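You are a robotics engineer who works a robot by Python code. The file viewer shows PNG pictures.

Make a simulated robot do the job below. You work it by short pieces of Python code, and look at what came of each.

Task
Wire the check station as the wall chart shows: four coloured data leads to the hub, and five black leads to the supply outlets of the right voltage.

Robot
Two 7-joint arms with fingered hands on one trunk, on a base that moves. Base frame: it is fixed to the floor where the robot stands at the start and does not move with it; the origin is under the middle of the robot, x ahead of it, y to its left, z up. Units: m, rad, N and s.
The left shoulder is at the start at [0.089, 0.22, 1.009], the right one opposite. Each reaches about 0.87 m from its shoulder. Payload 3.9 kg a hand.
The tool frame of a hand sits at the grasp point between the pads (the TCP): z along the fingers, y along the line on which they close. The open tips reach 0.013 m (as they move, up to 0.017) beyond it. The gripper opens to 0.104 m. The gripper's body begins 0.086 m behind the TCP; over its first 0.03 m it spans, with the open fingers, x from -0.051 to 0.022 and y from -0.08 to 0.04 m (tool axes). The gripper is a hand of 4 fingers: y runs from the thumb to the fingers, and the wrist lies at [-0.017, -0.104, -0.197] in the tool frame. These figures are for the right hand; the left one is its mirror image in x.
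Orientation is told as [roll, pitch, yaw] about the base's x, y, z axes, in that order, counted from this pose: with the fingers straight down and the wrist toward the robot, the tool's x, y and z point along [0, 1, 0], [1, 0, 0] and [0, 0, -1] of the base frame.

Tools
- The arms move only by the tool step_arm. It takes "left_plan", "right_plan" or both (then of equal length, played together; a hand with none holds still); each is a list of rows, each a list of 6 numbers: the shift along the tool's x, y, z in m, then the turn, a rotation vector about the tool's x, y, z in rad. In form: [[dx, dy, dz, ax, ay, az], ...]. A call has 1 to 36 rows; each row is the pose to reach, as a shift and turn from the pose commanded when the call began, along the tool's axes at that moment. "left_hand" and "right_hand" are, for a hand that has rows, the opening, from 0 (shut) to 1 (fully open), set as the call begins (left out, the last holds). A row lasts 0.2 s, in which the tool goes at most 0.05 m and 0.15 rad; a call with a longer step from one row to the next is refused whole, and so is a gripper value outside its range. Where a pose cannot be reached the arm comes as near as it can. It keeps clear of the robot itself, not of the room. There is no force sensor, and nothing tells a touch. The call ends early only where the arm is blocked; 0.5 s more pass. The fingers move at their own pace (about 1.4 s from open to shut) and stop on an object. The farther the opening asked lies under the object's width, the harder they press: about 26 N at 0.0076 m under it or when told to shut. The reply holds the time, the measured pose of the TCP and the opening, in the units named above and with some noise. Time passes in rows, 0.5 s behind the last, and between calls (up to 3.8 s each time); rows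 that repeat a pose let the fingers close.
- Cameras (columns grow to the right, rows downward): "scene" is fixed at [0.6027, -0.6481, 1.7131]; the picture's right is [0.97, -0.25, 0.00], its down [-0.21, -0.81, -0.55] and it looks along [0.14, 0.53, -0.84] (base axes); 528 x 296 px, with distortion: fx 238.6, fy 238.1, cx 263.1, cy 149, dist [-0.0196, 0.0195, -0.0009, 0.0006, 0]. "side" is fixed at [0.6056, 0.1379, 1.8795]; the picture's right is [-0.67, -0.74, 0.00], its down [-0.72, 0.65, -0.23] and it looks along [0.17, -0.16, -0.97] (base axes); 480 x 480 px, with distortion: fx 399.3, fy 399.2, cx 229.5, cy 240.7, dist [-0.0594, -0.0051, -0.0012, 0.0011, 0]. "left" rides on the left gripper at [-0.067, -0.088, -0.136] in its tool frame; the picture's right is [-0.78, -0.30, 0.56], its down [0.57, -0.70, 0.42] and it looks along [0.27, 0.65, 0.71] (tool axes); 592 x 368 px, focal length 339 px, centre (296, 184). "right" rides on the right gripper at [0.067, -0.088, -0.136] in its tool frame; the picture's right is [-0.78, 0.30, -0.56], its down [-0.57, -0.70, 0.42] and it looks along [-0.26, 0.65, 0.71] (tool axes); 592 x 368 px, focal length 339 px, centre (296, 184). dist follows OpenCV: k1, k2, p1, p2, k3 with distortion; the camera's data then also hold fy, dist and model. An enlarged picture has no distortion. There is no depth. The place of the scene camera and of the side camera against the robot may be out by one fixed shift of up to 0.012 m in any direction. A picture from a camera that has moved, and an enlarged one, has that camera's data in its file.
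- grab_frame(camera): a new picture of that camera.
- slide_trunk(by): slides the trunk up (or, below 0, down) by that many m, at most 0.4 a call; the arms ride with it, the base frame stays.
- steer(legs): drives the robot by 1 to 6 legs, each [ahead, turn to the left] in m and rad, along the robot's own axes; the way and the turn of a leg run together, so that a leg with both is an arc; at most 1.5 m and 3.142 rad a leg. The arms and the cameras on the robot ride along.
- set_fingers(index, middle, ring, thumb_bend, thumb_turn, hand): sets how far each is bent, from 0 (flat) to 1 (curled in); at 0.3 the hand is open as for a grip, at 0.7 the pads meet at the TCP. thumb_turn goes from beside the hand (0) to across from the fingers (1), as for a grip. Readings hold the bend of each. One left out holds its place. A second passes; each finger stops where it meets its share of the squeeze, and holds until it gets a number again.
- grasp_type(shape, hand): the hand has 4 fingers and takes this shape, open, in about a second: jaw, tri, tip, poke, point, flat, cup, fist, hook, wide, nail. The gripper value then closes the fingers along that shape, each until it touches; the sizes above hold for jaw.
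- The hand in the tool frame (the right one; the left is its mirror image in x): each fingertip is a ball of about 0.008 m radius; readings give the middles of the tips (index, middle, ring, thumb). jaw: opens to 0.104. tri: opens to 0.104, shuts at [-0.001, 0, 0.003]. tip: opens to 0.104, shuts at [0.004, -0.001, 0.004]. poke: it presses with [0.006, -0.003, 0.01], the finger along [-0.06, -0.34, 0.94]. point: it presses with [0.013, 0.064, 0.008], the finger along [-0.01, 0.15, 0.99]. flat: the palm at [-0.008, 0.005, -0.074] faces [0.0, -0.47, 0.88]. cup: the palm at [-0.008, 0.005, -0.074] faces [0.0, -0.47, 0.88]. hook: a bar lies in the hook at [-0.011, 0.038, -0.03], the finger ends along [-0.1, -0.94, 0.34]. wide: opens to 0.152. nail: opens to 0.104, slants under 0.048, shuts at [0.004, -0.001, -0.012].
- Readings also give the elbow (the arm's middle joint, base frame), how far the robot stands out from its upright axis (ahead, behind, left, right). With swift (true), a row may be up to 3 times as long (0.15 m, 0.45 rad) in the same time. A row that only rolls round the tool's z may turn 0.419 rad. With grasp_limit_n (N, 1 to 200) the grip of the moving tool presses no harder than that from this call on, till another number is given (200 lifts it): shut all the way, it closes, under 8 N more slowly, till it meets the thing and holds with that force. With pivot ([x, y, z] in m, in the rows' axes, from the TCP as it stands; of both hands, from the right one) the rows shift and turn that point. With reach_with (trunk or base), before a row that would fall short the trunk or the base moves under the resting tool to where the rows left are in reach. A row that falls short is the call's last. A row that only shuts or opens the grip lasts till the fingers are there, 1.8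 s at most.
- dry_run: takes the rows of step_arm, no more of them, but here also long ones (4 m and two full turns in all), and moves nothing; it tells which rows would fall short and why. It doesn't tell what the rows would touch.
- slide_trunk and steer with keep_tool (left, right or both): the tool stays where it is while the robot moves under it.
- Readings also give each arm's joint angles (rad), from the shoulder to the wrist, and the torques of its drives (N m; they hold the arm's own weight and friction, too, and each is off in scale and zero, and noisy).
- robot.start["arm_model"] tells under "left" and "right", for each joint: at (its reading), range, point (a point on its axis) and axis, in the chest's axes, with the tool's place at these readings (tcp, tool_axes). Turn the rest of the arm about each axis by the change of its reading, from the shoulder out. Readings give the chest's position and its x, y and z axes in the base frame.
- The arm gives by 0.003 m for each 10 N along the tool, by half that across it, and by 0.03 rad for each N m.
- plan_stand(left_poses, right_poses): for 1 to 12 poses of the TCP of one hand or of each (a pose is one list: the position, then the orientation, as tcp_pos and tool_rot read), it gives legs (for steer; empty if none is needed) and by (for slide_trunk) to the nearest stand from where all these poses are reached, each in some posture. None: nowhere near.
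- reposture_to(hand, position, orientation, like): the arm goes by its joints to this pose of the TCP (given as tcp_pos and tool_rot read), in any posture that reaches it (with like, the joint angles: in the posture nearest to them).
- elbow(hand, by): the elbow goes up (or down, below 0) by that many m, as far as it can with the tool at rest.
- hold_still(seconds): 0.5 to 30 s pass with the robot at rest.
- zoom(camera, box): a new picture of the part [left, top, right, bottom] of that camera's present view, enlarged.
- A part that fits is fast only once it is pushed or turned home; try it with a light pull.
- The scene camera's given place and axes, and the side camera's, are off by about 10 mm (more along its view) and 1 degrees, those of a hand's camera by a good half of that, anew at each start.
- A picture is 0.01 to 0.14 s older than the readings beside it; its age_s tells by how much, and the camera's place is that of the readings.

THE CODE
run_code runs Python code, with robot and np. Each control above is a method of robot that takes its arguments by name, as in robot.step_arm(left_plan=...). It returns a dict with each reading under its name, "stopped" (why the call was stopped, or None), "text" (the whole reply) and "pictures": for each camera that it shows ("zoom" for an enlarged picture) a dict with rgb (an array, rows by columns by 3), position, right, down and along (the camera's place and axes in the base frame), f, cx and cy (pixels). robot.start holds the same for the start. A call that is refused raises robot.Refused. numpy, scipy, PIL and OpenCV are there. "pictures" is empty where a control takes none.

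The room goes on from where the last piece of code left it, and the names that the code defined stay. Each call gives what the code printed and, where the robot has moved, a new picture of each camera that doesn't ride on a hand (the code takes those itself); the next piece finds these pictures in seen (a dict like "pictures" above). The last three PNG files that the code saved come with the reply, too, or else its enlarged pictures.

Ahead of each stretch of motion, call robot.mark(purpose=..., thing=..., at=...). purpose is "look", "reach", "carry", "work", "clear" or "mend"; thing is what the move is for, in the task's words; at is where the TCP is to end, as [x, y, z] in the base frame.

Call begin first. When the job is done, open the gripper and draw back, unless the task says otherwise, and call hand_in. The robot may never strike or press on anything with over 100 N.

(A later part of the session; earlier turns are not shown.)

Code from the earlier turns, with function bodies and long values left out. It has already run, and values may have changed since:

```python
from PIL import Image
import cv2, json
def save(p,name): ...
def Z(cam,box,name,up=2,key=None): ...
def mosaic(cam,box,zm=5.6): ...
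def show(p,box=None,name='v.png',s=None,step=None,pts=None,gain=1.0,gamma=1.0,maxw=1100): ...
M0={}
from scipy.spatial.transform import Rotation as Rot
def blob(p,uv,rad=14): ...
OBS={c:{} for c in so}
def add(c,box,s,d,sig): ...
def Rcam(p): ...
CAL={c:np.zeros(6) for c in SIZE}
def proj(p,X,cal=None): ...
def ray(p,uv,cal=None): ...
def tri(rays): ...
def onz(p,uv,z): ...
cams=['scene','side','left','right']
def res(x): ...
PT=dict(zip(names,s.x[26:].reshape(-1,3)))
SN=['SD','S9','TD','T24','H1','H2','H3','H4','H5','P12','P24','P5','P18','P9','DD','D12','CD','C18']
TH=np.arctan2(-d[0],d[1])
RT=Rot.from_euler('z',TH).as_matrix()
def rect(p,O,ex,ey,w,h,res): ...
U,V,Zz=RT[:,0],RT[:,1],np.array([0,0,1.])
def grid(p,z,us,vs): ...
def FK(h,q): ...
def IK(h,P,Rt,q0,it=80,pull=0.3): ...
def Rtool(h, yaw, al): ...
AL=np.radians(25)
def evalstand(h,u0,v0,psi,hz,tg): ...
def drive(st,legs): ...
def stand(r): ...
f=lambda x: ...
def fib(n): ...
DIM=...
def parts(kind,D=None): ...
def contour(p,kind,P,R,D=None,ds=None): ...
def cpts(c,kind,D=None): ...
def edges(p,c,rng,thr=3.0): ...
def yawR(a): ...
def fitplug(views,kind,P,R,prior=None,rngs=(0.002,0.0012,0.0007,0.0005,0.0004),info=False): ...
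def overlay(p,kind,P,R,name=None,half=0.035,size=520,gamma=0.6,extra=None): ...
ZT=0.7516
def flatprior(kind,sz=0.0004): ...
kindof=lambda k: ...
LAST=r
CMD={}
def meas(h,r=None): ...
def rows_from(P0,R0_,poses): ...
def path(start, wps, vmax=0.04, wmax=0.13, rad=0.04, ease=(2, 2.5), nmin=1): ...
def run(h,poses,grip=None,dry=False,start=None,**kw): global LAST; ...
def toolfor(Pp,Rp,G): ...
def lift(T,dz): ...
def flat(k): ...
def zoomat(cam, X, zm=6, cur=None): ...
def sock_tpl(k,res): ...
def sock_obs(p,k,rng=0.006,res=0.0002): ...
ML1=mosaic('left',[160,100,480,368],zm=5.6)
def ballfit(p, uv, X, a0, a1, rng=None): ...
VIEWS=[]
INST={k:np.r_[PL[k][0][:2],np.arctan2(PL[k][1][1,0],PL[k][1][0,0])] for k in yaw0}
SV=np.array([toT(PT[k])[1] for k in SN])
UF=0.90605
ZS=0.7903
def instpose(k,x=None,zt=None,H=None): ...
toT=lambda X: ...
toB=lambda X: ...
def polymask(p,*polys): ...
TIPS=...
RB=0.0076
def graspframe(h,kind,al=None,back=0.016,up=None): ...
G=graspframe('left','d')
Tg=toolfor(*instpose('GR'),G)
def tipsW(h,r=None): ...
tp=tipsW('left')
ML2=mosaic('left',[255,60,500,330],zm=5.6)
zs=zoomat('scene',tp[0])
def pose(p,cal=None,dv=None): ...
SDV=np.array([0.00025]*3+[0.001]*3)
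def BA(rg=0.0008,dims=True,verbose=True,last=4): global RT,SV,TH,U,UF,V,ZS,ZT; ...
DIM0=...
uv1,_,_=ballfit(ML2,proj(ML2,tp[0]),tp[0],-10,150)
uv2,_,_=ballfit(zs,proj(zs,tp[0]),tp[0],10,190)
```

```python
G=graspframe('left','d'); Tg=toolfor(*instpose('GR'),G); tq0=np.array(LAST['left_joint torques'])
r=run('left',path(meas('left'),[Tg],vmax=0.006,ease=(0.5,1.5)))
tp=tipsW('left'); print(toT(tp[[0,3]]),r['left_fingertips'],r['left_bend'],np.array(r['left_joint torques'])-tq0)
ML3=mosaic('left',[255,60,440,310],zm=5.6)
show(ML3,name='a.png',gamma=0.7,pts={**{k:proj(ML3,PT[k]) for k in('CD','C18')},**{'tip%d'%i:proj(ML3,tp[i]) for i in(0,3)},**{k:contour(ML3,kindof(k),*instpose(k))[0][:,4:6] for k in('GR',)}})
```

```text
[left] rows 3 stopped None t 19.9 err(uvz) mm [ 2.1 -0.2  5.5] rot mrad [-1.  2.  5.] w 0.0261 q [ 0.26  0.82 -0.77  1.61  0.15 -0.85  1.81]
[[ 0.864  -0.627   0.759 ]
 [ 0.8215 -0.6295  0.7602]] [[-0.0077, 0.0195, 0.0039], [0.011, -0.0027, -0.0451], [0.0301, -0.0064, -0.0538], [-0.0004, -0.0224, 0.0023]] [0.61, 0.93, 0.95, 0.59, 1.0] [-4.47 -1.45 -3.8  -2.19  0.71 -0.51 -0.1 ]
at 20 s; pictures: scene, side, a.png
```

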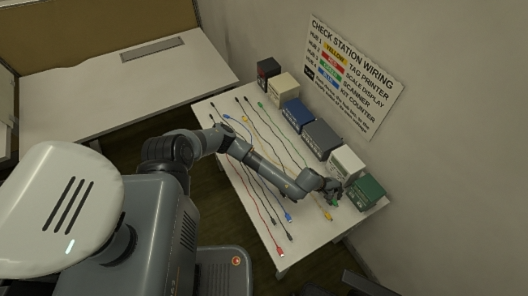

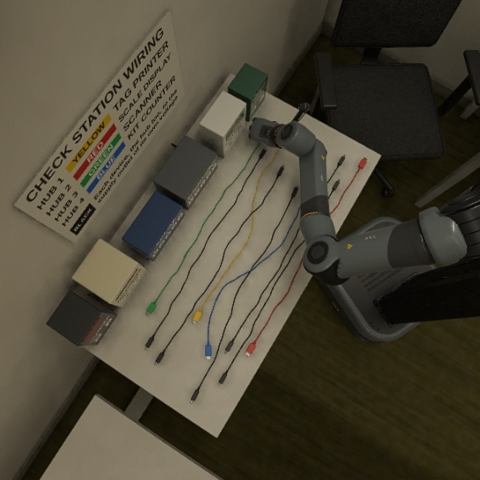

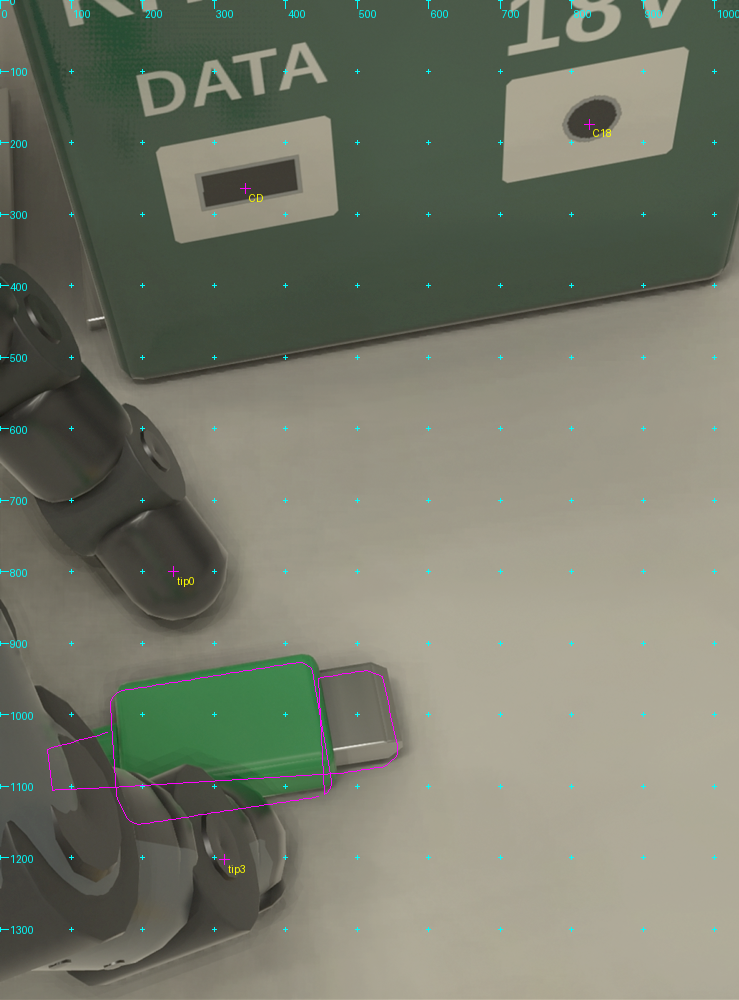

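```python
import inspect
ZTP=(0.7503,0.0005)
src=r'''
def BA(rg=0.0008,dims=True,verbose=True,last=4):
    global TH,RT,U,V,UF,ZS,ZT,SV
    E=[]
    for vw in VIEWS:
        for k in vw['plugs']:
            c,sc=contour(vw['p'],kindof(k),*instpose(k)); e,ok=edges(vw['p'],c,max(1.5,rg*sc))
            if ok.sum()>5: E.append((vw,k,c[ok],e[ok],max(0.5,0.00008*sc)))
    ik=sorted({e[1] for e in E}); hv=[vw for vw in VIEWS if vw['p']['cam'] in('left','right')]
    n1=70+3*len(ik)
    x0=np.r_[np.concatenate([CAL[c] for c in cams]),TH,UF,ZS,ZT,SV,DIM['d'],DIM['k'],np.concatenate([INST[k] for k in ik]),np.concatenate([vw['p'].get('dv',np.zeros(6)) for vw in hv])]
    cache={}
    def f(x,sep=False):
        cal=dict(zip(cams,x[:24].reshape(4,6))); th,uf,zs_,zt=x[24:28]; sv=x[28:46]; D={'d':x[46:58],'k':x[58:70]}; I=dict(zip(ik,x[70:n1].reshape(-1,3)))
        dv={id(vw):d for vw,d in zip(hv,x[n1:].reshape(-1,6))}
        S=dict(zip(SN,np.c_[np.full(18,uf),sv,np.full(18,zs_)]@yawR(th).T)); r=[]; rs=[]
        ps={id(vw):pose(vw['p'],cal[vw['p']['cam']],dv.get(id(vw))) for vw in VIEWS}
        def pj(vw,X):
            o,R=ps[id(vw)]; p=vw['p']; q=(X-o)@R; return np.array([p['cx'],p['cy']])+p['f']*q[...,:2]/q[...,2:3], p['f']/q[...,2]
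        for i,vw in enumerate(VIEWS):
            for k,uv in vw['socks'].items():
                q,sc=pj(vw,S[k]); r.append((q-uv)/max(0.25,0.00006*sc)); rs.append((i,k,(q-uv)/sc*1e3))
            for X,uv in vw['tips']:
                if vw['p']['cam'] in('left','right'):
                    o,R=pose(vw['p'],cal[vw['p']['cam']],np.zeros(6)); q=(X-o)@R; sc=vw['p']['f']/q[2]; q=np.array([vw['p']['cx'],vw['p']['cy']])+sc*q[:2]
                else: q,sc=pj(vw,X)
                r.append((q-uv)/(0.0008*sc)); rs.append((i,'tip',(q-uv)/sc*1e3))
        key=x[46:70].tobytes()
        if key not in cache: cache[key]=[cpts(c,kindof(k),D[kindof(k)]) for vw,k,c,e,sg in E]
        for (vw,k,c,e,sg),X in zip(E,cache[key]):
            a=I[k]; ca,sa=np.cos(a[2]),np.sin(a[2]); R=np.array([[ca,-sa,0],[sa,ca,0],[0,0,1]]); P=np.array([a[0],a[1],zt+D[kindof(k)][2]/2])
            q,sc=pj(vw,P+X@R.T); d=((q-e)*c[:,6:8]).sum(1)/sg
            r.append(0.25*np.sign(d)*1.5*np.sqrt(np.log1p((d/1.5)**2)))
        for i,c in enumerate(cams):
            s=(0.011,0.012) if i<2 else (0.005,0.007); r+= [cal[c][:3]/s[0],cal[c][3:]/s[1]]
        r+=[(D[k]-DIM0[k])/(0.0005 if dims else 1e-6) for k in 'dk']
        r+=[dv[id(vw)]/SDV/vw.get('loose',1) for vw in hv]; r.append([(zt-ZTP[0])/ZTP[1]])
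        return (np.concatenate(r),rs) if sep else np.concatenate(r)
    x=x0.copy()
    for it in range(8):
        r0=f(x); J=np.array([(f(x+1e-6*e)-r0)/1e-6 for e in np.eye(len(x))]).T
        dx=np.linalg.solve(J.T@J+1e-2*np.eye(len(x)),-J.T@r0); st=1
        while (f(x+st*dx)**2).sum()>(r0**2).sum() and st>0.01: st/=2
        x+=st*dx
        if np.abs(st*dx[:46]).max()<3e-5: break
    sd=np.sqrt(np.diag(np.linalg.inv(J.T@J+1e-2*np.eye(len(x)))))
    for i,c in enumerate(cams): CAL[c]=x[6*i:6*i+6].copy()
    TH,UF,ZS,ZT=x[24:28]; SV=x[28:46].copy(); DIM['d']=x[46:58].copy(); DIM['k']=x[58:70].copy(); RT=yawR(TH); U,V=RT[:,0],RT[:,1]
    for k,v in zip(SN,SV): PT[k]=toB([UF,v,ZS])
    for k,v in zip(ik,x[70:n1].reshape(-1,3)): INST[k]=v.copy()
    for vw,d in zip(hv,x[n1:].reshape(-1,6)): vw['p']['dv']=d.copy()
    if verbose:
        r,rs=f(x,True); print('cost %.0f'%(r**2).sum(),len(r),'TH',np.degrees(TH),'UF ZS ZT',x[25:28],'sd',sd[24:28]); print(SV)
        for i,c in enumerate(cams): print(c,CAL[c],sd[6*i:6*i+6])
        print(np.round(DIM['d']*1e3,1),np.round(DIM['k']*1e3,1)); print([(i,k,np.round(d,2).tolist()) for i,k,d in rs if i>=len(VIEWS)-last or np.abs(d).max()>0.35])
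        for vw in hv: print(np.round(vw['p']['dv']*1e3,1),end=' ')
        print()
'''
exec(src)
SDV=np.array([0.0005]*3+[0.0015]*3)
polymask(ML3,[(0,800),(165,1050),(175,1075),(270,1060),(340,1115),(410,1180),(400,1290),(0,1400)])
VIEWS.append(dict(p=ML3,socks={k:sock_obs(ML3,k)[0] for k in('CD','C18')},plugs=['GR'],tips=[],stand=1))
BA(rg=0.0012,verbose=False); BA(rg=0.0006,last=5)
print(toT(instpose('GR')[0]),np.degrees(INST['GR'][2]-TH),toT(tp[[0,3]]))
zs=zoomat('scene',tp[0]); c=proj(zs,tp[[0,3]].mean(0)); show(zs,box=[c[0]-70,c[1]-50,c[0]+70,c[1]+50],name='b.png',gamma=0.6,pts={'tip%d'%i:proj(zs,tp[i]) for i in(0,3)})
```

```text
cost 109 5021 TH 15.453665974076308 UF ZS ZT [0.9053 0.79   0.7501] sd [0.001  0.0008 0.0005 0.0005]
[ 0.1532  0.1052  0.0182 -0.0298 -0.1188 -0.1498 -0.1808 -0.2118 -0.2428 -0.2988 -0.3298 -0.3608 -0.3919 -0.4229 -0.5119 -0.5599 -0.647  -0.695 ]
scene [ 0.0044  0.0124 -0.0141  0.0015 -0.0081 -0.0079] [0.0014 0.0012 0.0012 0.0009 0.0012 0.001 ]
side [0.0064 0.0012 0.0053 0.002  0.0068 0.0067] [0.0017 0.0013 0.0012 0.001  0.0014 0.001 ]
left [ 0.0007  0.0086 -0.0054 -0.0014 -0.0053  0.0032] [0.0005 0.0006 0.0008 0.0019 0.0016 0.0011]
right [ 0.003   0.0011 -0.0073  0.0081  0.0024 -0.0002] [0.001  0.001  0.0011 0.0018 0.0018 0.0017]
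[27.8 17.   8.9  2.   9.  11.9  4.5 10.   3.7  2.7  1.9  0.8] [27.7 11.8 10.9  2.   9.3  5.4  5.5 10.   3.7  2.6  1.6  1.1]
[(4, 'CD', [-0.0, -0.01]), (4, 'C18', [0.01, 0.0]), (4, 'tip', [0.37, -0.74]), (5, 'tip', [-0.42, -0.03]), (6, 'CD', [-0.0, 0.01]), (6, 'C18', [-0.0, 0.01]), (6, 'tip', [-0.15, 0.33]), (7, 'tip', [-0.4, 0.48]), (8, 'CD', [0.0, -0.02]), (8, 'C18', [0.01, -0.01])]
[ 0.  -0.   0.3 -0.3 -0.2  0.3] [ 0.   0.  -0.1  0.4  0.1 -0. ] [ 0.4 -0.3 -0.3  0.7  0.7 -0.7] [-0.2 -0.   0.7 -0.2 -0.5  0.3] [-0.4  0.6 -0.7 -0.6 -0.4  0.3] 
[ 0.8389 -0.6451  0.7546] -89.68927705452573 [[ 0.8634 -0.6277  0.759 ]
 [ 0.821  -0.6302  0.7602]]
at 20 s; pictures: b.png
```

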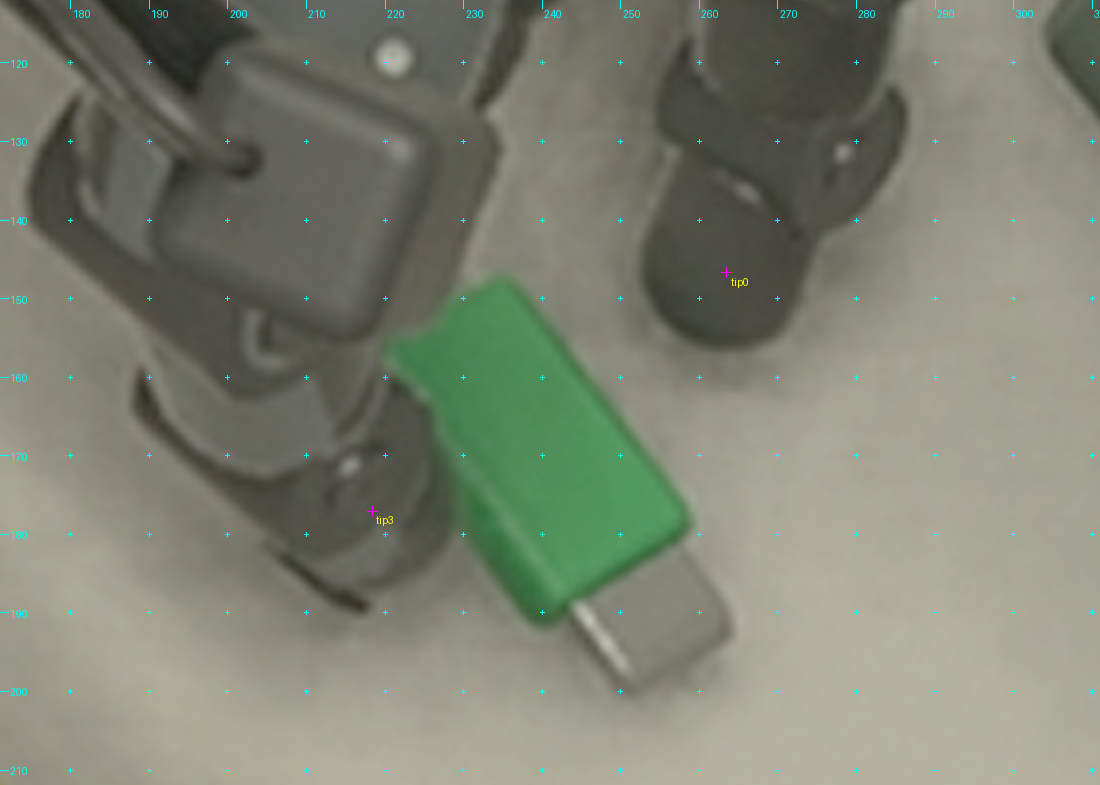

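```python
def shift(T,d): return (T[0]+toB(d),T[1])
C=CMD['left']; T1=shift(C,[-0.0012,0,0.0045])
r=run('left',[T1]*3,start=C,grip=0.0,grasp_limit_n=18)
tp=tipsW('left'); print(toT(tp[[0,3]]),r['left_fingertips'],r['left_bend'],np.array(r['left_joint torques'])-tq0); print(r['text'][:300])
z1=zoomat('left',tp[[0,3]].mean(0)-0.006*V,zm=4.5); overlay(z1,'d',*instpose('GR'),half=0.03,size=800,name='a.png');
zs=zoomat('scene',tp[0]); c=proj(zs,tp[[0,3]].mean(0)); show(zs,box=[c[0]-70,c[1]-50,c[0]+70,c[1]+50],name='b.png',gamma=0.6,pts={'tip%d'%i:proj(zs,tp[i]) for i in(0,3)})
```

```text
[left] rows 3 stopped None t 21.0 err(uvz) mm [ 1.5 -3.5  3.1] rot mrad [-1.  1.  5.] w 0.0119 q [ 0.26  0.82 -0.77  1.63  0.14 -0.86  1.81]
[[ 0.851  -0.6334  0.7626]
 [ 0.8256 -0.6317  0.7609]] [[-0.0079, 0.0086, 0.0031], [0.0117, -0.0028, -0.0474], [0.0307, -0.0069, -0.0563], [0.0002, -0.0156, 0.003]] [0.7, 0.94, 0.96, 0.64, 1.0] [-2.65 -0.17 -1.66 -1.45  0.23 -0.44 -0.06]
clock: 21.0
left_tcp_pos: [0.9774, -0.3804, 0.7627]
left_tool_rot: [-0.434, 0.065, 0.5]
left_width: 0.0119
left_shape: tip
left_bend: [0.7, 0.94, 0.96, 0.64, 1.0]
left_fingertips: [[-0.0079, 0.0086, 0.0031], [0.0117, -0.0028, -0.0474], [0.0307, -0.0069, -0.0563], [0.0002, -0.0156, 0.003]]
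left_joint
at 21 s; pictures: scene, side, a.png, b.png
```

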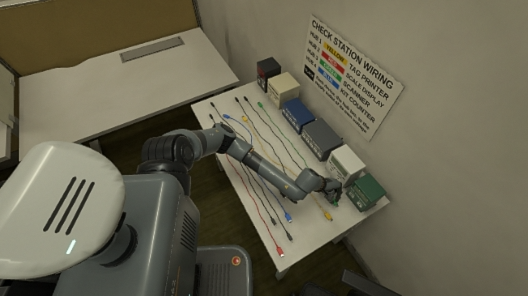

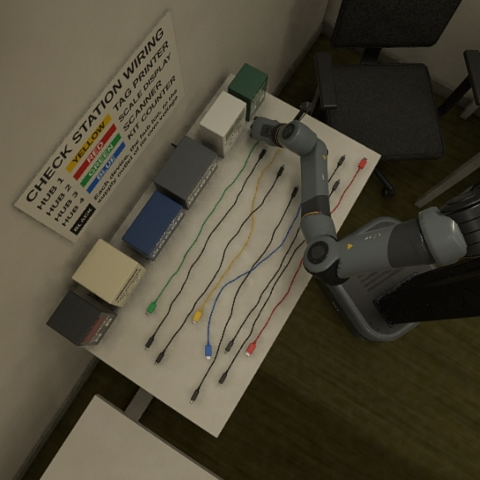

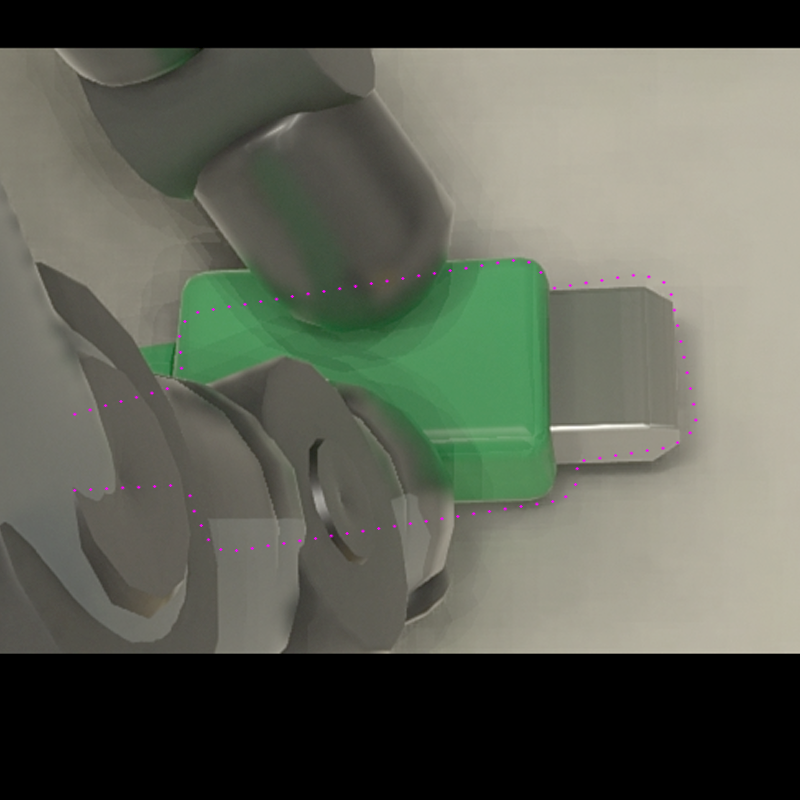

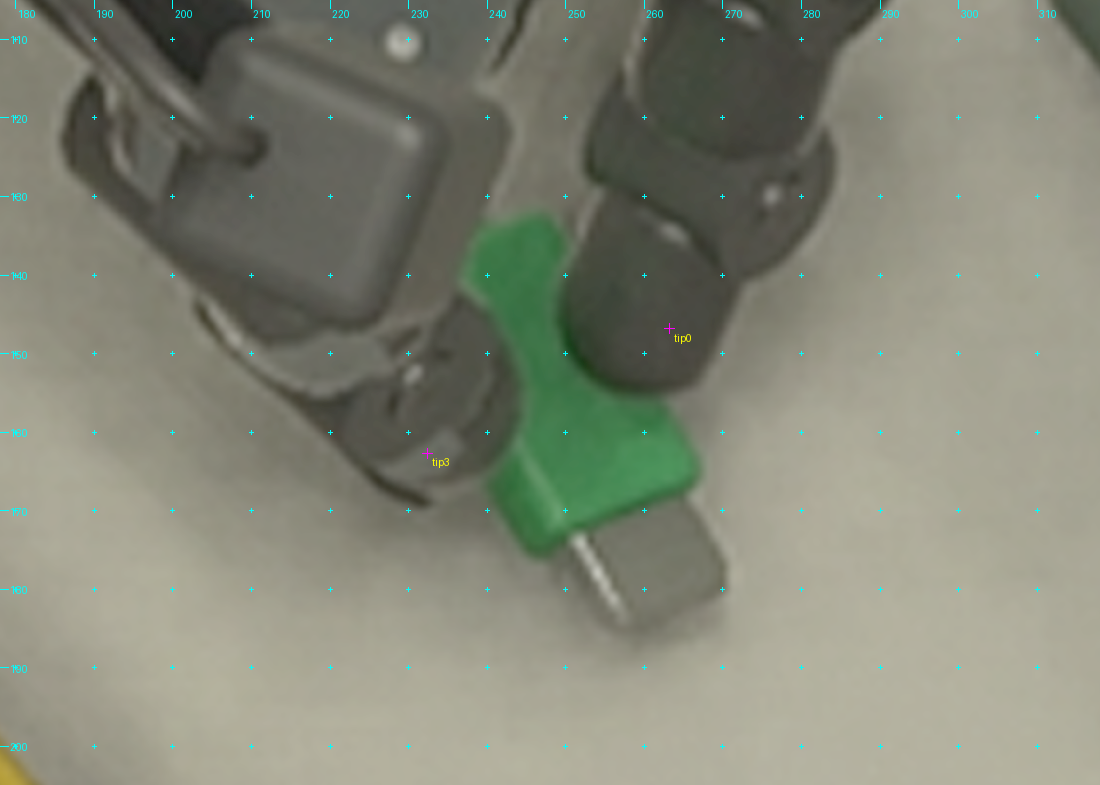

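```python
def capmask(p,X,rad):
    m=np.zeros(p['rgb'].shape[:2],np.uint8); o=pose(p)[0]
    for x,r_ in zip(X,rad):
        uv=proj(p,x); cv2.circle(m,(int(uv[0]),int(uv[1])),int(r_*p['f']/np.linalg.norm(x-o)),1,-1)
    return m>0
def fingermask(p,h,r=None):
    r=r or LAST; P,R=meas(h,r); t=np.array(r[h+'_fingertips']); X=[];rad=[]; m=1 if h=='right' else -1
    for i,b,r0,r1 in((0,np.array([m*0.001,0.016,-0.03]),0.0085,0.012),(3,np.array([0,-0.014,-0.03]),0.0098,0.015)):
        for s in np.linspace(0,1.6,17): X.append(P+R@(t[i]+s*b)); rad.append(r0+(r1-r0)*min(s,1.3))
    p['mask']=capmask(p,X,rad)
z1['dv']=ML3['dv']; fingermask(z1,'left'); fingermask(zs,'left')
P,R=instpose('GR'); R=R@Rot.from_euler('xyz',[-5,0,-6],degrees=True).as_matrix()
P,R,inf=fitplug([z1,zs],'d',P,R,info=True); print(toT(P),Rot.from_matrix(RT.T@R).as_euler('xyz',degrees=True),inf)
print((tp[[0,3]]-P)@R*1e3)
a=dict(z1); a['rgb']=(z1['rgb']*np.where(z1['mask'],0.6,1)[...,None]).astype(np.uint8)
Image.fromarray(np.hstack([overlay(a,'d',P,R,half=0.028),overlay(zs,'d',P,R,half=0.028)])).save('a.png')
```

```text
[ 0.8376 -0.6438  0.7554] [ -4.9768  -0.1183 -97.643 ] {'n': 86, 'tot': 264, 'inl': 0.9883720930232558, 'med': 0.3606432432664882, 'sd': array([0.0004, 0.0001, 0.0009, 0.0393, 0.0191, 0.012 ])}
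[[-12.1431  11.1904   8.2559]
 [-10.3877 -13.9627   4.3189]]
at 21 s; pictures: a.png
```

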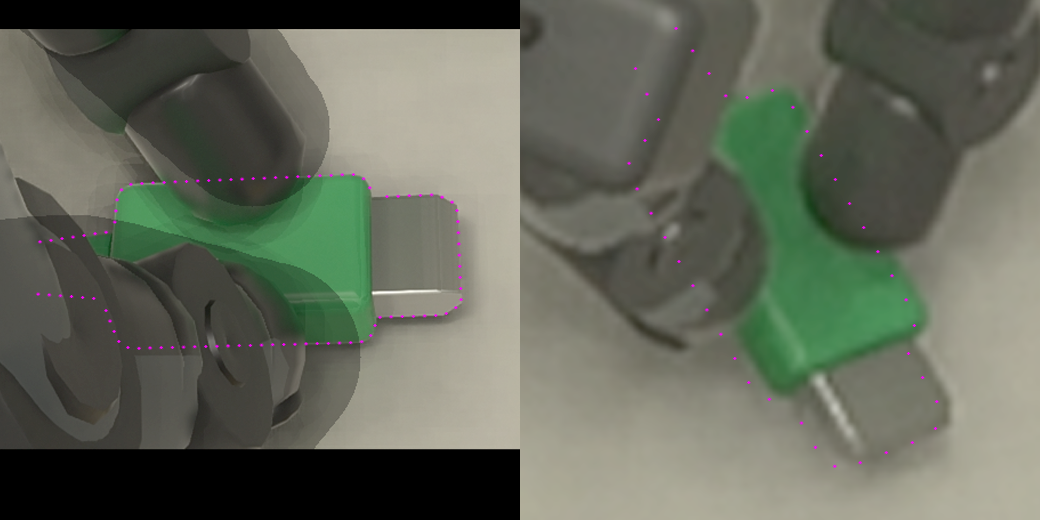

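```python
robot.mark(purpose='mend',thing='green data lead',at=[float(v) for v in Tg[0]])
C=CMD['left']; T1=shift(C,[0,0,0.002])
r=run('left',[T1]*2,start=C,grip=0.23)
tp=tipsW('left'); print(toT(tp[[0,3]]),r['left_fingertips'],r['left_bend'],np.array(r['left_joint torques'])-tq0)
z1=zoomat('left',tp[[0,3]].mean(0)-0.004*V,zm=4); z1['dv']=ML3['dv']; zs=zoomat('scene',tp[0]); fingermask(z1,'left'); fingermask(zs,'left')
P,R,inf=fitplug([z1],'d',*instpose('GR'),prior=flatprior('d'),rngs=(0.003,0.002,0.0012,0.0007,0.0005),info=True); print(toT(P),Rot.from_matrix(RT.T@R).as_euler('xyz',degrees=True),inf)
print((tp[[0,3]]-P)@R*1e3)
Image.fromarray(np.hstack([overlay(z1,'d',P,R,half=0.03),overlay(zs,'d',P,R,half=0.03)])).save('a.png')
```

```text
[left] rows 2 stopped None t 22.4 err(uvz) mm [ 1.5 -0.5  0.7] rot mrad [-4. -3.  5.] w 0.0272 q [ 0.25  0.82 -0.76  1.63  0.14 -0.85  1.81]
[[ 0.8652 -0.6279  0.7607]
 [ 0.8209 -0.6286  0.7617]] [[-0.0083, 0.023, 0.0041], [0.0114, -0.0033, -0.0468], [0.0303, -0.0066, -0.055], [0.0009, -0.0202, 0.0016]] [0.59, 0.94, 0.96, 0.6, 1.0] [-1.3   0.18 -1.29  0.13  0.25 -0.25 -0.06]
[ 0.8382 -0.6434  0.7547] [ -0.1229   0.2781 -93.6025] {'n': 124, 'tot': 187, 'inl': 0.9838709677419355, 'med': 0.35680070422157545, 'sd': array([0.0002, 0.0001, 0.0003, 0.0095, 0.0086, 0.005 ])}
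[[-17.2261  25.9106   5.9757]
 [-13.7773 -18.1837   6.9397]]
at 22 s; pictures: scene, side, a.png
```

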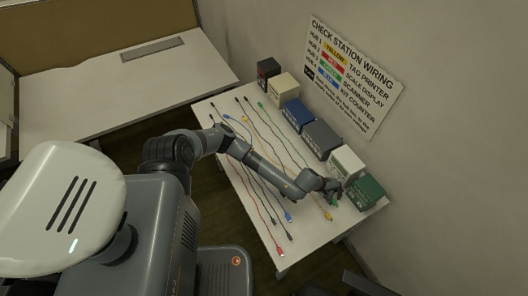

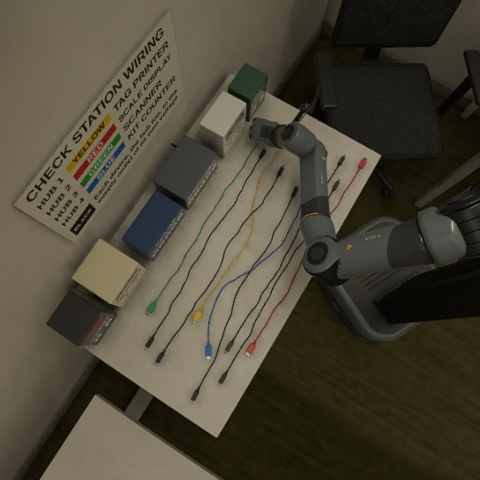

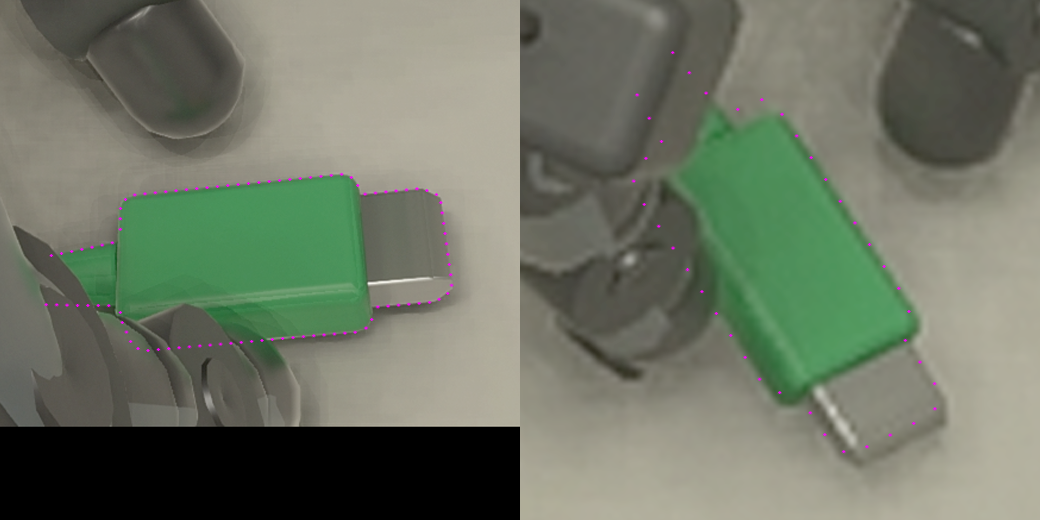

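```python
TIPS={'d':(np.array([0.0075,0.0157,0.0039]),np.array([0.0,-0.0168,0.0027])),'k':(np.array([0.0073,0.0131,0.004]),np.array([0.0,-0.0142,0.0028]))}
HI,HT=0.0083,0.0100
def graspframe(h,kind,al=None,back=0.016):
    al=AL if al is None else al; sg=1 if h=='right' else -1; m=np.array([sg,1,1]); a,b=TIPS[kind][0]*m,TIPS[kind][1]*m
    g=(a-b)/np.linalg.norm(a-b); z=np.array([0,0,1.]); z-=g*(g@z); z/=np.linalg.norm(z); e=np.cross(g,z)*sg
    d=np.cos(al)*e+np.sin(al)*z; n=np.sin(al)*e-np.cos(al)*z
    ro=np.arcsin((HT-HI)/np.linalg.norm(a-b)); n,g=np.cos(ro)*n-np.sin(ro)*g,np.cos(ro)*g+np.sin(ro)*n
    Rp=np.array([d,np.cross(n,d),n]).T
    return (a+b)/2+back*d-((HI+HT)/2-DIM[kind][2]/2)*n+0.0004*g,Rp
del z1['dv']
P,R=fitplug([z1],'d',P,R,prior=flatprior('d')); R=yawR(np.arctan2(R[1,0],R[0,0])); P[2]=ZT+DIM['d'][2]/2
G=graspframe('left','d'); Tg=toolfor(P,R,G); print((TIPS['d'][0]*[-1,1,1]-G[0])@G[1],(TIPS['d'][1]-G[0])@G[1])
r=run('left',[lift(Tg,0.001),lift(Tg,-0.002),lift(Tg,-0.003)],grip=0.2)
tp=tipsW('left'); print(toT(tp[[0,3]]),r['left_fingertips'],r['left_bend'],np.array(r['left_joint torques'])-tq0)
print((tp[[0,3]]-P)@R*1e3)
C=CMD['left']; r=run('left',[C],start=C,grip=0,grasp_limit_n=7)
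tp=tipsW('left'); print(toT(tp[[0,3]]),r['left_fingertips'],r['left_bend'],np.array(r['left_joint torques'])-tq0)
z1=zoomat('left',tp[[0,3]].mean(0)-0.004*V,zm=4.5); zs=zoomat('scene',tp[0]); fingermask(z1,'left'); fingermask(zs,'left')
P,R,inf=fitplug([z1],'d',P,R,prior=lambda P,R:np.array([(P[2]-ZT-0.0046)/0.0005]),rngs=(0.003,0.002,0.0012,0.0007,0.0005),info=True); print(toT(P),Rot.from_matrix(RT.T@R).as_euler('xyz',degrees=True),inf)
print((tp[[0,3]]-P)@R*1e3)
Image.fromarray(np.hstack([overlay(z1,'d',P,R,half=0.03),overlay(zs,'d',P,R,half=0.03)])).save('a.png')
```

```text
[-0.016   0.0163  0.0038] [-0.016  -0.0171  0.0055]
[left] rows 3 stopped None t 23.6 err(uvz) mm [ 0.5 -0.5  3.9] rot mrad [ 3. -1. -0.] w 0.0210 q [ 0.3   0.86 -0.78  1.62  0.29 -0.82  1.7 ]
[[ 0.8572 -0.6294  0.7602]
 [ 0.827  -0.6269  0.7614]] [[-0.0079, 0.016, 0.0031], [0.0111, -0.0027, -0.0527], [0.03, -0.0062, -0.06], [-0.0004, -0.0134, 0.0021]] [0.65, 0.97, 0.99, 0.64, 1.0] [-3.66  0.52 -2.26 -1.5   0.48 -0.51 -0.03]
[[-15.5853  17.1827   5.6391]
 [-16.1773 -13.1474   6.8005]]
[left] rows 1 stopped None t 24.3 err(uvz) mm [ 0.4 -0.4  4.1] rot mrad [ 1. -1. -2.] w 0.0179 q [ 0.29  0.86 -0.78  1.62  0.28 -0.82  1.7 ]
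[[ 0.8562 -0.63    0.7608]
 [ 0.8281 -0.6262  0.7614]] [[-0.0085, 0.015, 0.0031], [0.0114, -0.0029, -0.0548], [0.0298, -0.0054, -0.0622], [0.0, -0.0121, 0.0019]] [0.66, 0.99, 1.0, 0.65, 1.0] [-3.57 -0.31 -2.7  -2.09  0.48 -0.53 -0.08]
[ 0.8405 -0.646   0.7548] [  1.6897  -0.191  -94.8936] {'n': 100, 'tot': 186, 'inl': 0.92, 'med': 0.4234871159121324, 'sd': array([0.0002, 0.    , 0.0005, 0.0859, 0.0193, 0.0089])}
[[-17.2701  14.499    5.5876]
 [-18.7387 -13.8501   7.0943]]
at 24 s; pictures: scene, side, a.png
```

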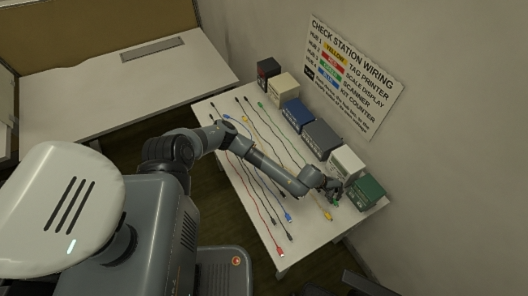

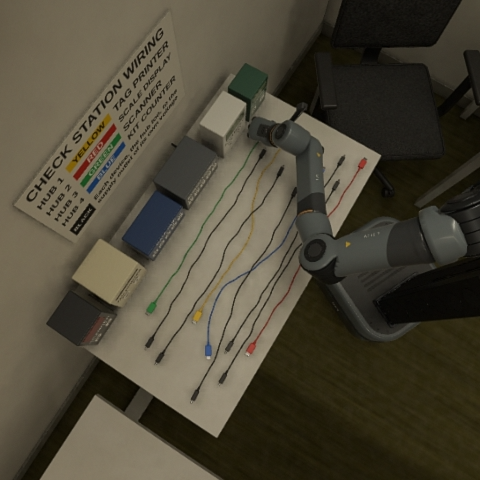

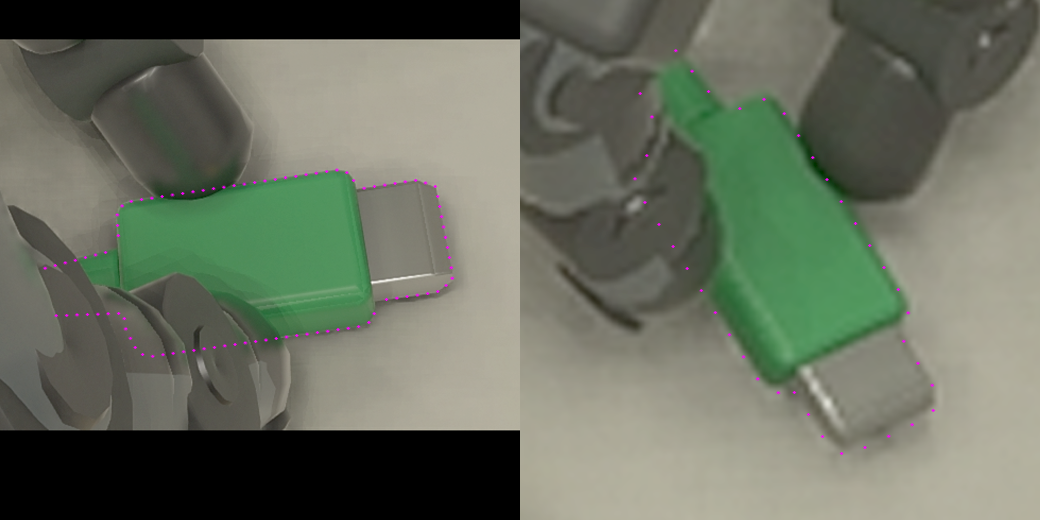

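```python
def inhand(h,P,R,r=None):
    Pt,Rt=meas(h,r); return Rt.T@(P-Pt),Rt.T@R
def fromhand(h,G,r=None):
    Pt,Rt=meas(h,r); return Pt+Rt@G[0],Rt@G[1]
def eul(R): return np.round(Rot.from_matrix(RT.T@R).as_euler('xyz',degrees=True),1)
GH=inhand('left',P,R)
robot.mark(purpose='carry',thing='green data lead',at=[float(v) for v in toolfor(PT['H3'],RT,GH)[0]])
C=CMD['left']; r=run('left',[lift(C,z) for z in(0.004,0.010,0.018,0.026,0.033)],start=C)
tp=tipsW('left'); print(toT(tp[[0,3]]),r['left_fingertips'],r['left_bend'])
z1=zoomat('left',tp[[0,3]].mean(0)-0.004*V,zm=4.5); zs=zoomat('scene',tp[0]); fingermask(z1,'left'); fingermask(zs,'left')
P,R=fromhand('left',GH); P0=P.copy()
P,R,inf=fitplug([z1],'d',P,R,prior=lambda P,R:(P-P0)/0.003,rngs=(0.003,0.002,0.0012,0.0007,0.0005),info=True); print(toT(P),eul(R),inf)
print((tp[[0,3]]-P)@R*1e3)
Image.fromarray(np.hstack([overlay(z1,'d',P,R,half=0.03),overlay(zs,'d',P,R,half=0.03)])).save('a.png')
```

```text
[left] rows 5 stopped None t 25.8 err(uvz) mm [-0.7  1.6 -0.8] rot mrad [ 5. -1. -1.] w 0.0026 q [ 0.3   0.92 -0.77  1.72  0.33 -0.88  1.71]
[[ 0.8503 -0.629   0.7886]
 [ 0.8314 -0.6241  0.7876]] [[-0.0083, 0.0101, 0.0039], [0.0108, -0.003, -0.0461], [0.0298, -0.0062, -0.0548], [0.0, -0.0075, 0.0034]] [0.68, 0.93, 0.95, 0.72, 1.0]
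[ 0.8377 -0.6445  0.7821] [  19.7  -33.1 -112.1] {'n': 10, 'tot': 144, 'inl': 1.0, 'med': 0.10330515093526171, 'sd': array([0.0018, 0.0026, 0.0028, 0.7425, 0.1221, 0.0509])}
[[-12.4991  10.7916  12.9765]
 [-10.8601  -8.0928  17.4029]]
at 26 s; pictures: scene, side, a.png
```

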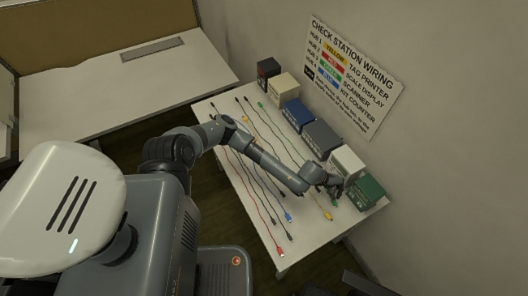

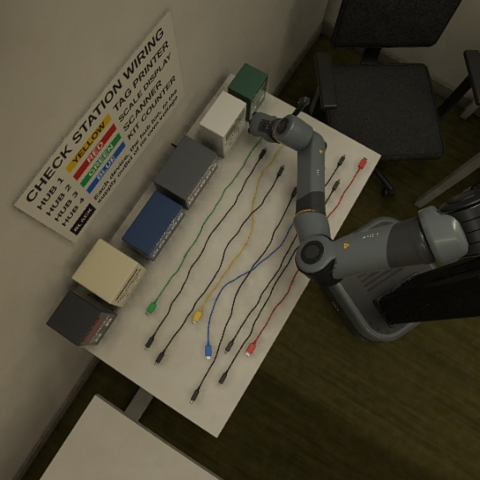

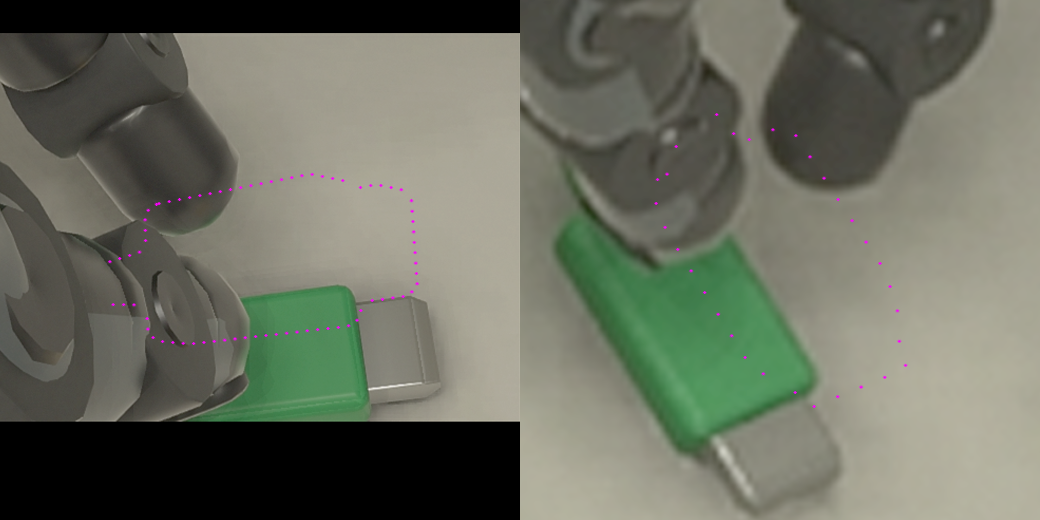

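```python
robot.mark(purpose='mend',thing='green data lead',at=[float(v) for v in toB([0.84,-0.63,0.76])])
Rv=Rtool('left',TH-np.radians(94),0.0)
T1=(toB([0.815,-0.632,0.81]),Rv)
r=run('left',path(meas('left'),[T1],vmax=0.03))
r=robot.grasp_type(shape='nail',hand='left'); LAST=r; print(r['left_fingertips'],r['left_bend'],r['left_width'])
T2=(toB([0.84,-0.628,0.79]),Rv)
r=run('left',path(meas('left'),[T2],vmax=0.01,nmin=6),grip=0.26); print(r['left_fingertips'],r['left_bend'],r['left_width'])
tp=tipsW('left')
z1=zoomat('left',tp[[0,3]].mean(0),zm=2.5); zs=zoomat('scene',tp[0]); c=proj(zs,tp[[0,3]].mean(0))
show(z1,name='a.png',gamma=0.55,pts={'tip%d'%i:proj(z1,tp[i]) for i in(0,3)})
show(zs,box=[c[0]-100,c[1]-80,c[0]+100,c[1]+70],name='b.png',gamma=0.55,pts={'tip%d'%i:proj(zs,tp[i]) for i in(0,3)})
```

```text
[left] rows 7 stopped None t 27.6 err(uvz) mm [ 2.  -0.6  0.6] rot mrad [-2. -4. -1.] w 0.0002 q [ 0.49  0.92 -0.96  1.79  0.27 -1.2   1.46]
[[-0.0123, 0.0524, 0.005], [0.0109, -0.0048, -0.0464], [0.0298, -0.007, -0.0565], [-0.0001, -0.056, 0.0022]] [0.34, 0.93, 0.96, 0.36, 0.98] 0.0926
[left] rows 6 stopped None t 30.3 err(uvz) mm [-1.5 -1.4 -1.3] rot mrad [2. 7. 1.] w 0.0301 q [ 0.51  0.88 -0.97  1.67  0.29 -1.13  1.43]
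[[-0.0089, 0.0213, -0.0115], [0.0106, -0.0035, -0.046], [0.0295, -0.0071, -0.0535], [-0.0004, -0.0239, -0.0131]] [0.71, 0.93, 0.95, 0.5, 1.0] 0.0301
at 30 s; pictures: scene, side, a.png, b.png
```

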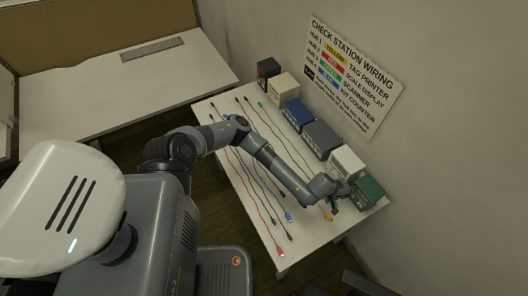

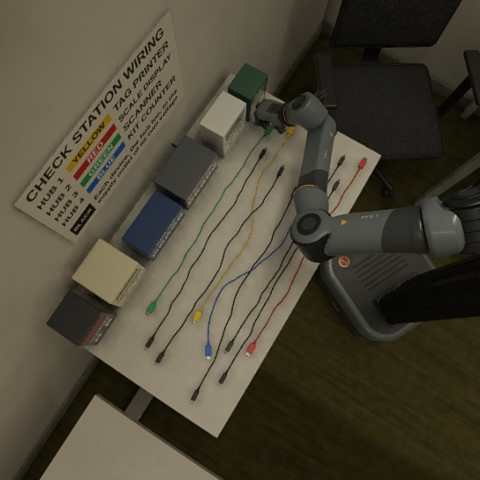

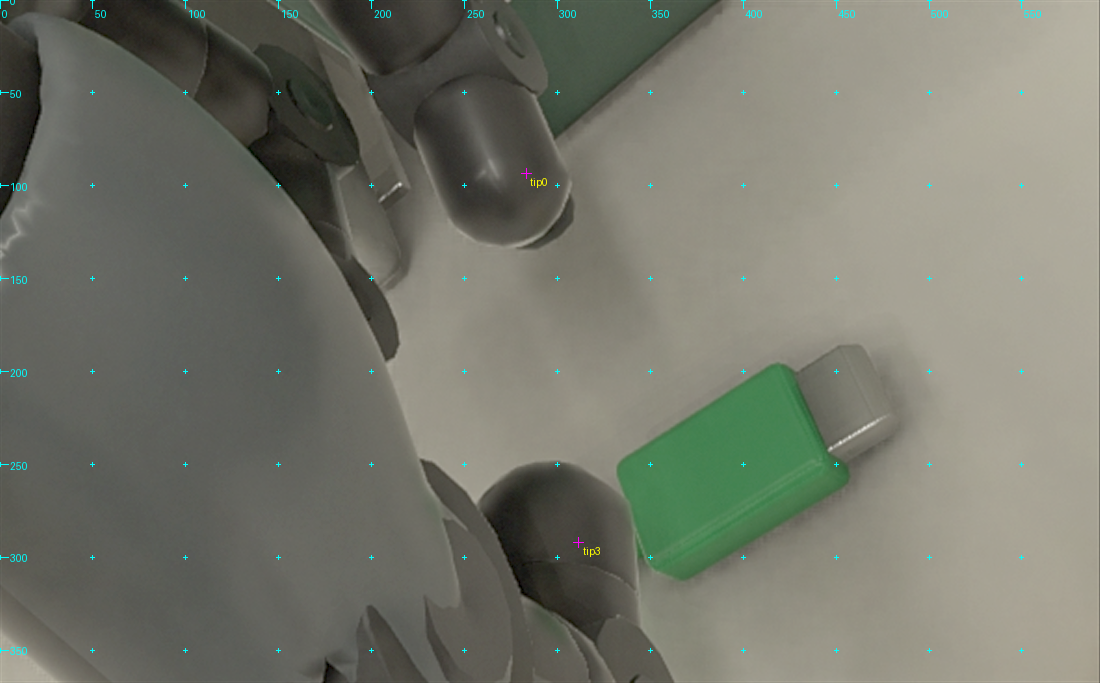

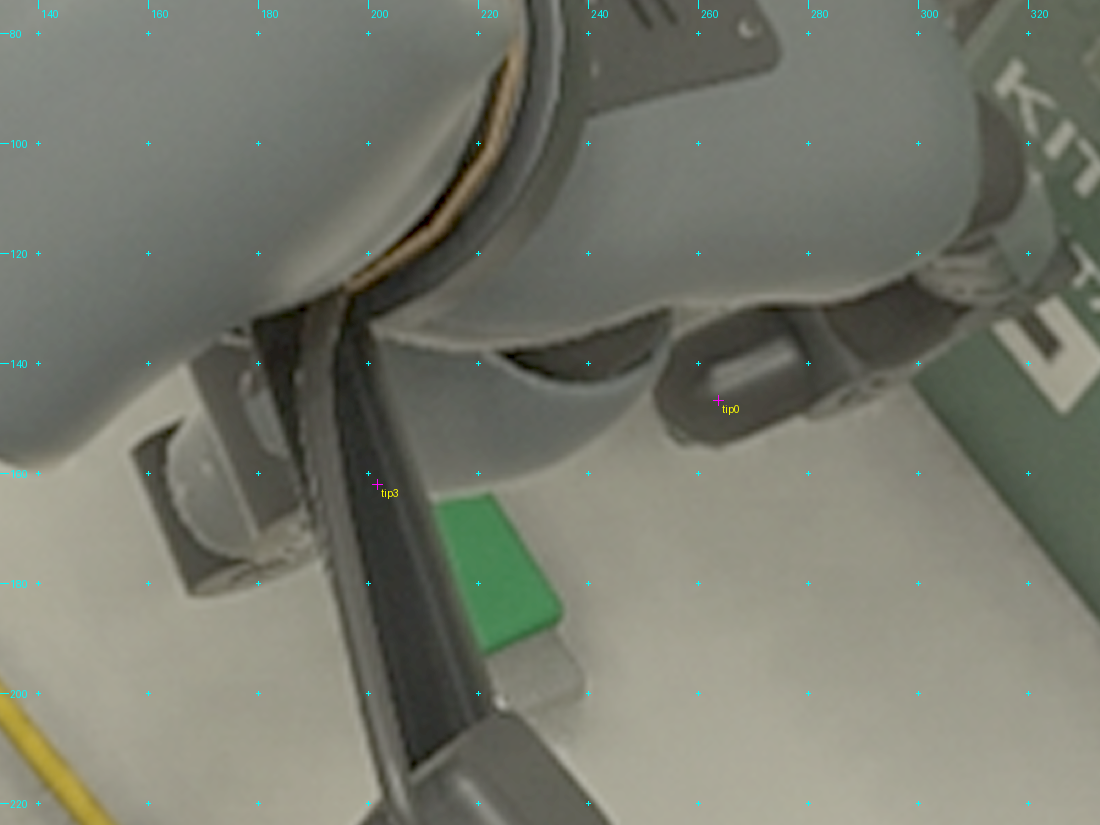

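```python
z1=zoomat('left',P-0.027*Zz+0.01*V,zm=5); 
P=toB([0.840,-0.646,ZT+0.00445]); R=yawR(TH-np.radians(95))
fingermask(z1,'left')
P,R,inf=fitplug([z1],'d',P,R,prior=flatprior('d'),rngs=(0.004,0.003,0.002,0.0012,0.0007,0.0005),info=True); print(toT(P),eul(R),inf)
overlay(z1,'d',P,R,half=0.03,name='b.png')
def nailframe(h,kind,al=0.0,yaw=np.radians(9),back=0.017,hc=0.010):
    sg=1 if h=='right' else -1; mid=np.array([sg*0.0043,-0.001,-0.0122])
    g=np.array([sg*np.sin(yaw),np.cos(yaw),0]); z=np.array([0,0,1.]); e=np.cross(g,z)*sg
    d=np.cos(al)*e+np.sin(al)*z; n=np.sin(al)*e-np.cos(al)*z; Rp=np.array([d,np.cross(n,d),n]).T
    return mid+back*d-(hc-DIM[kind][2]/2)*n,Rp
R=yawR(np.arctan2(R[1,0],R[0,0])); G=nailframe('left','d'); Tg=toolfor(P,R,G); print(toT(Tg[0]))
assert inf['inl']>0.85 and inf['n']>100
r=run('left',path(meas('left'),[lift(Tg,0.014),lift(Tg,-0.001)],vmax=0.012,ease=(1,3)))
tp=tipsW('left'); print(toT(tp[[0,3]]),r['left_fingertips'],r['left_bend'],np.array(r['left_joint torques'])-tq0)
print((tp[[0,3]]-P)@R*1e3)
z2=zoomat('left',tp[[0,3]].mean(0),zm=3.3); overlay(z2,'d',P,R,half=0.035,size=800,name='a.png');
```

```text
[ 0.8375 -0.6438  0.7542] [ -0.1  -0.4 -96.1] {'n': 136, 'tot': 177, 'inl': 0.9852941176470589, 'med': 0.3683587922839666, 'sd': array([0.0002, 0.0001, 0.0003, 0.0091, 0.0086, 0.0051])}
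[ 0.8401 -0.6225  0.7475]
[left] rows 6 stopped None t 31.8 err(uvz) mm [ 1.8 -0.1  0.7] rot mrad [-7. -6. -2.] w 0.0266 q [ 0.48  0.79 -0.99  1.54  0.19 -1.12  1.55]
[[ 0.8633 -0.6304  0.7585]
 [ 0.82   -0.6247  0.7603]] [[-0.0089, 0.0211, -0.0111], [0.0106, -0.0028, -0.0456], [0.0295, -0.0071, -0.0535], [-0.0011, -0.0218, -0.0132]] [0.71, 0.93, 0.95, 0.5, 1.0] [ 1.03 -0.71 -0.04 -0.37 -0.25 -0.29  0.07]
[[-15.9984  24.2185   4.3366]
 [-17.0919 -19.3851   6.1245]]
at 32 s; pictures: scene, side, b.png, a.png
```

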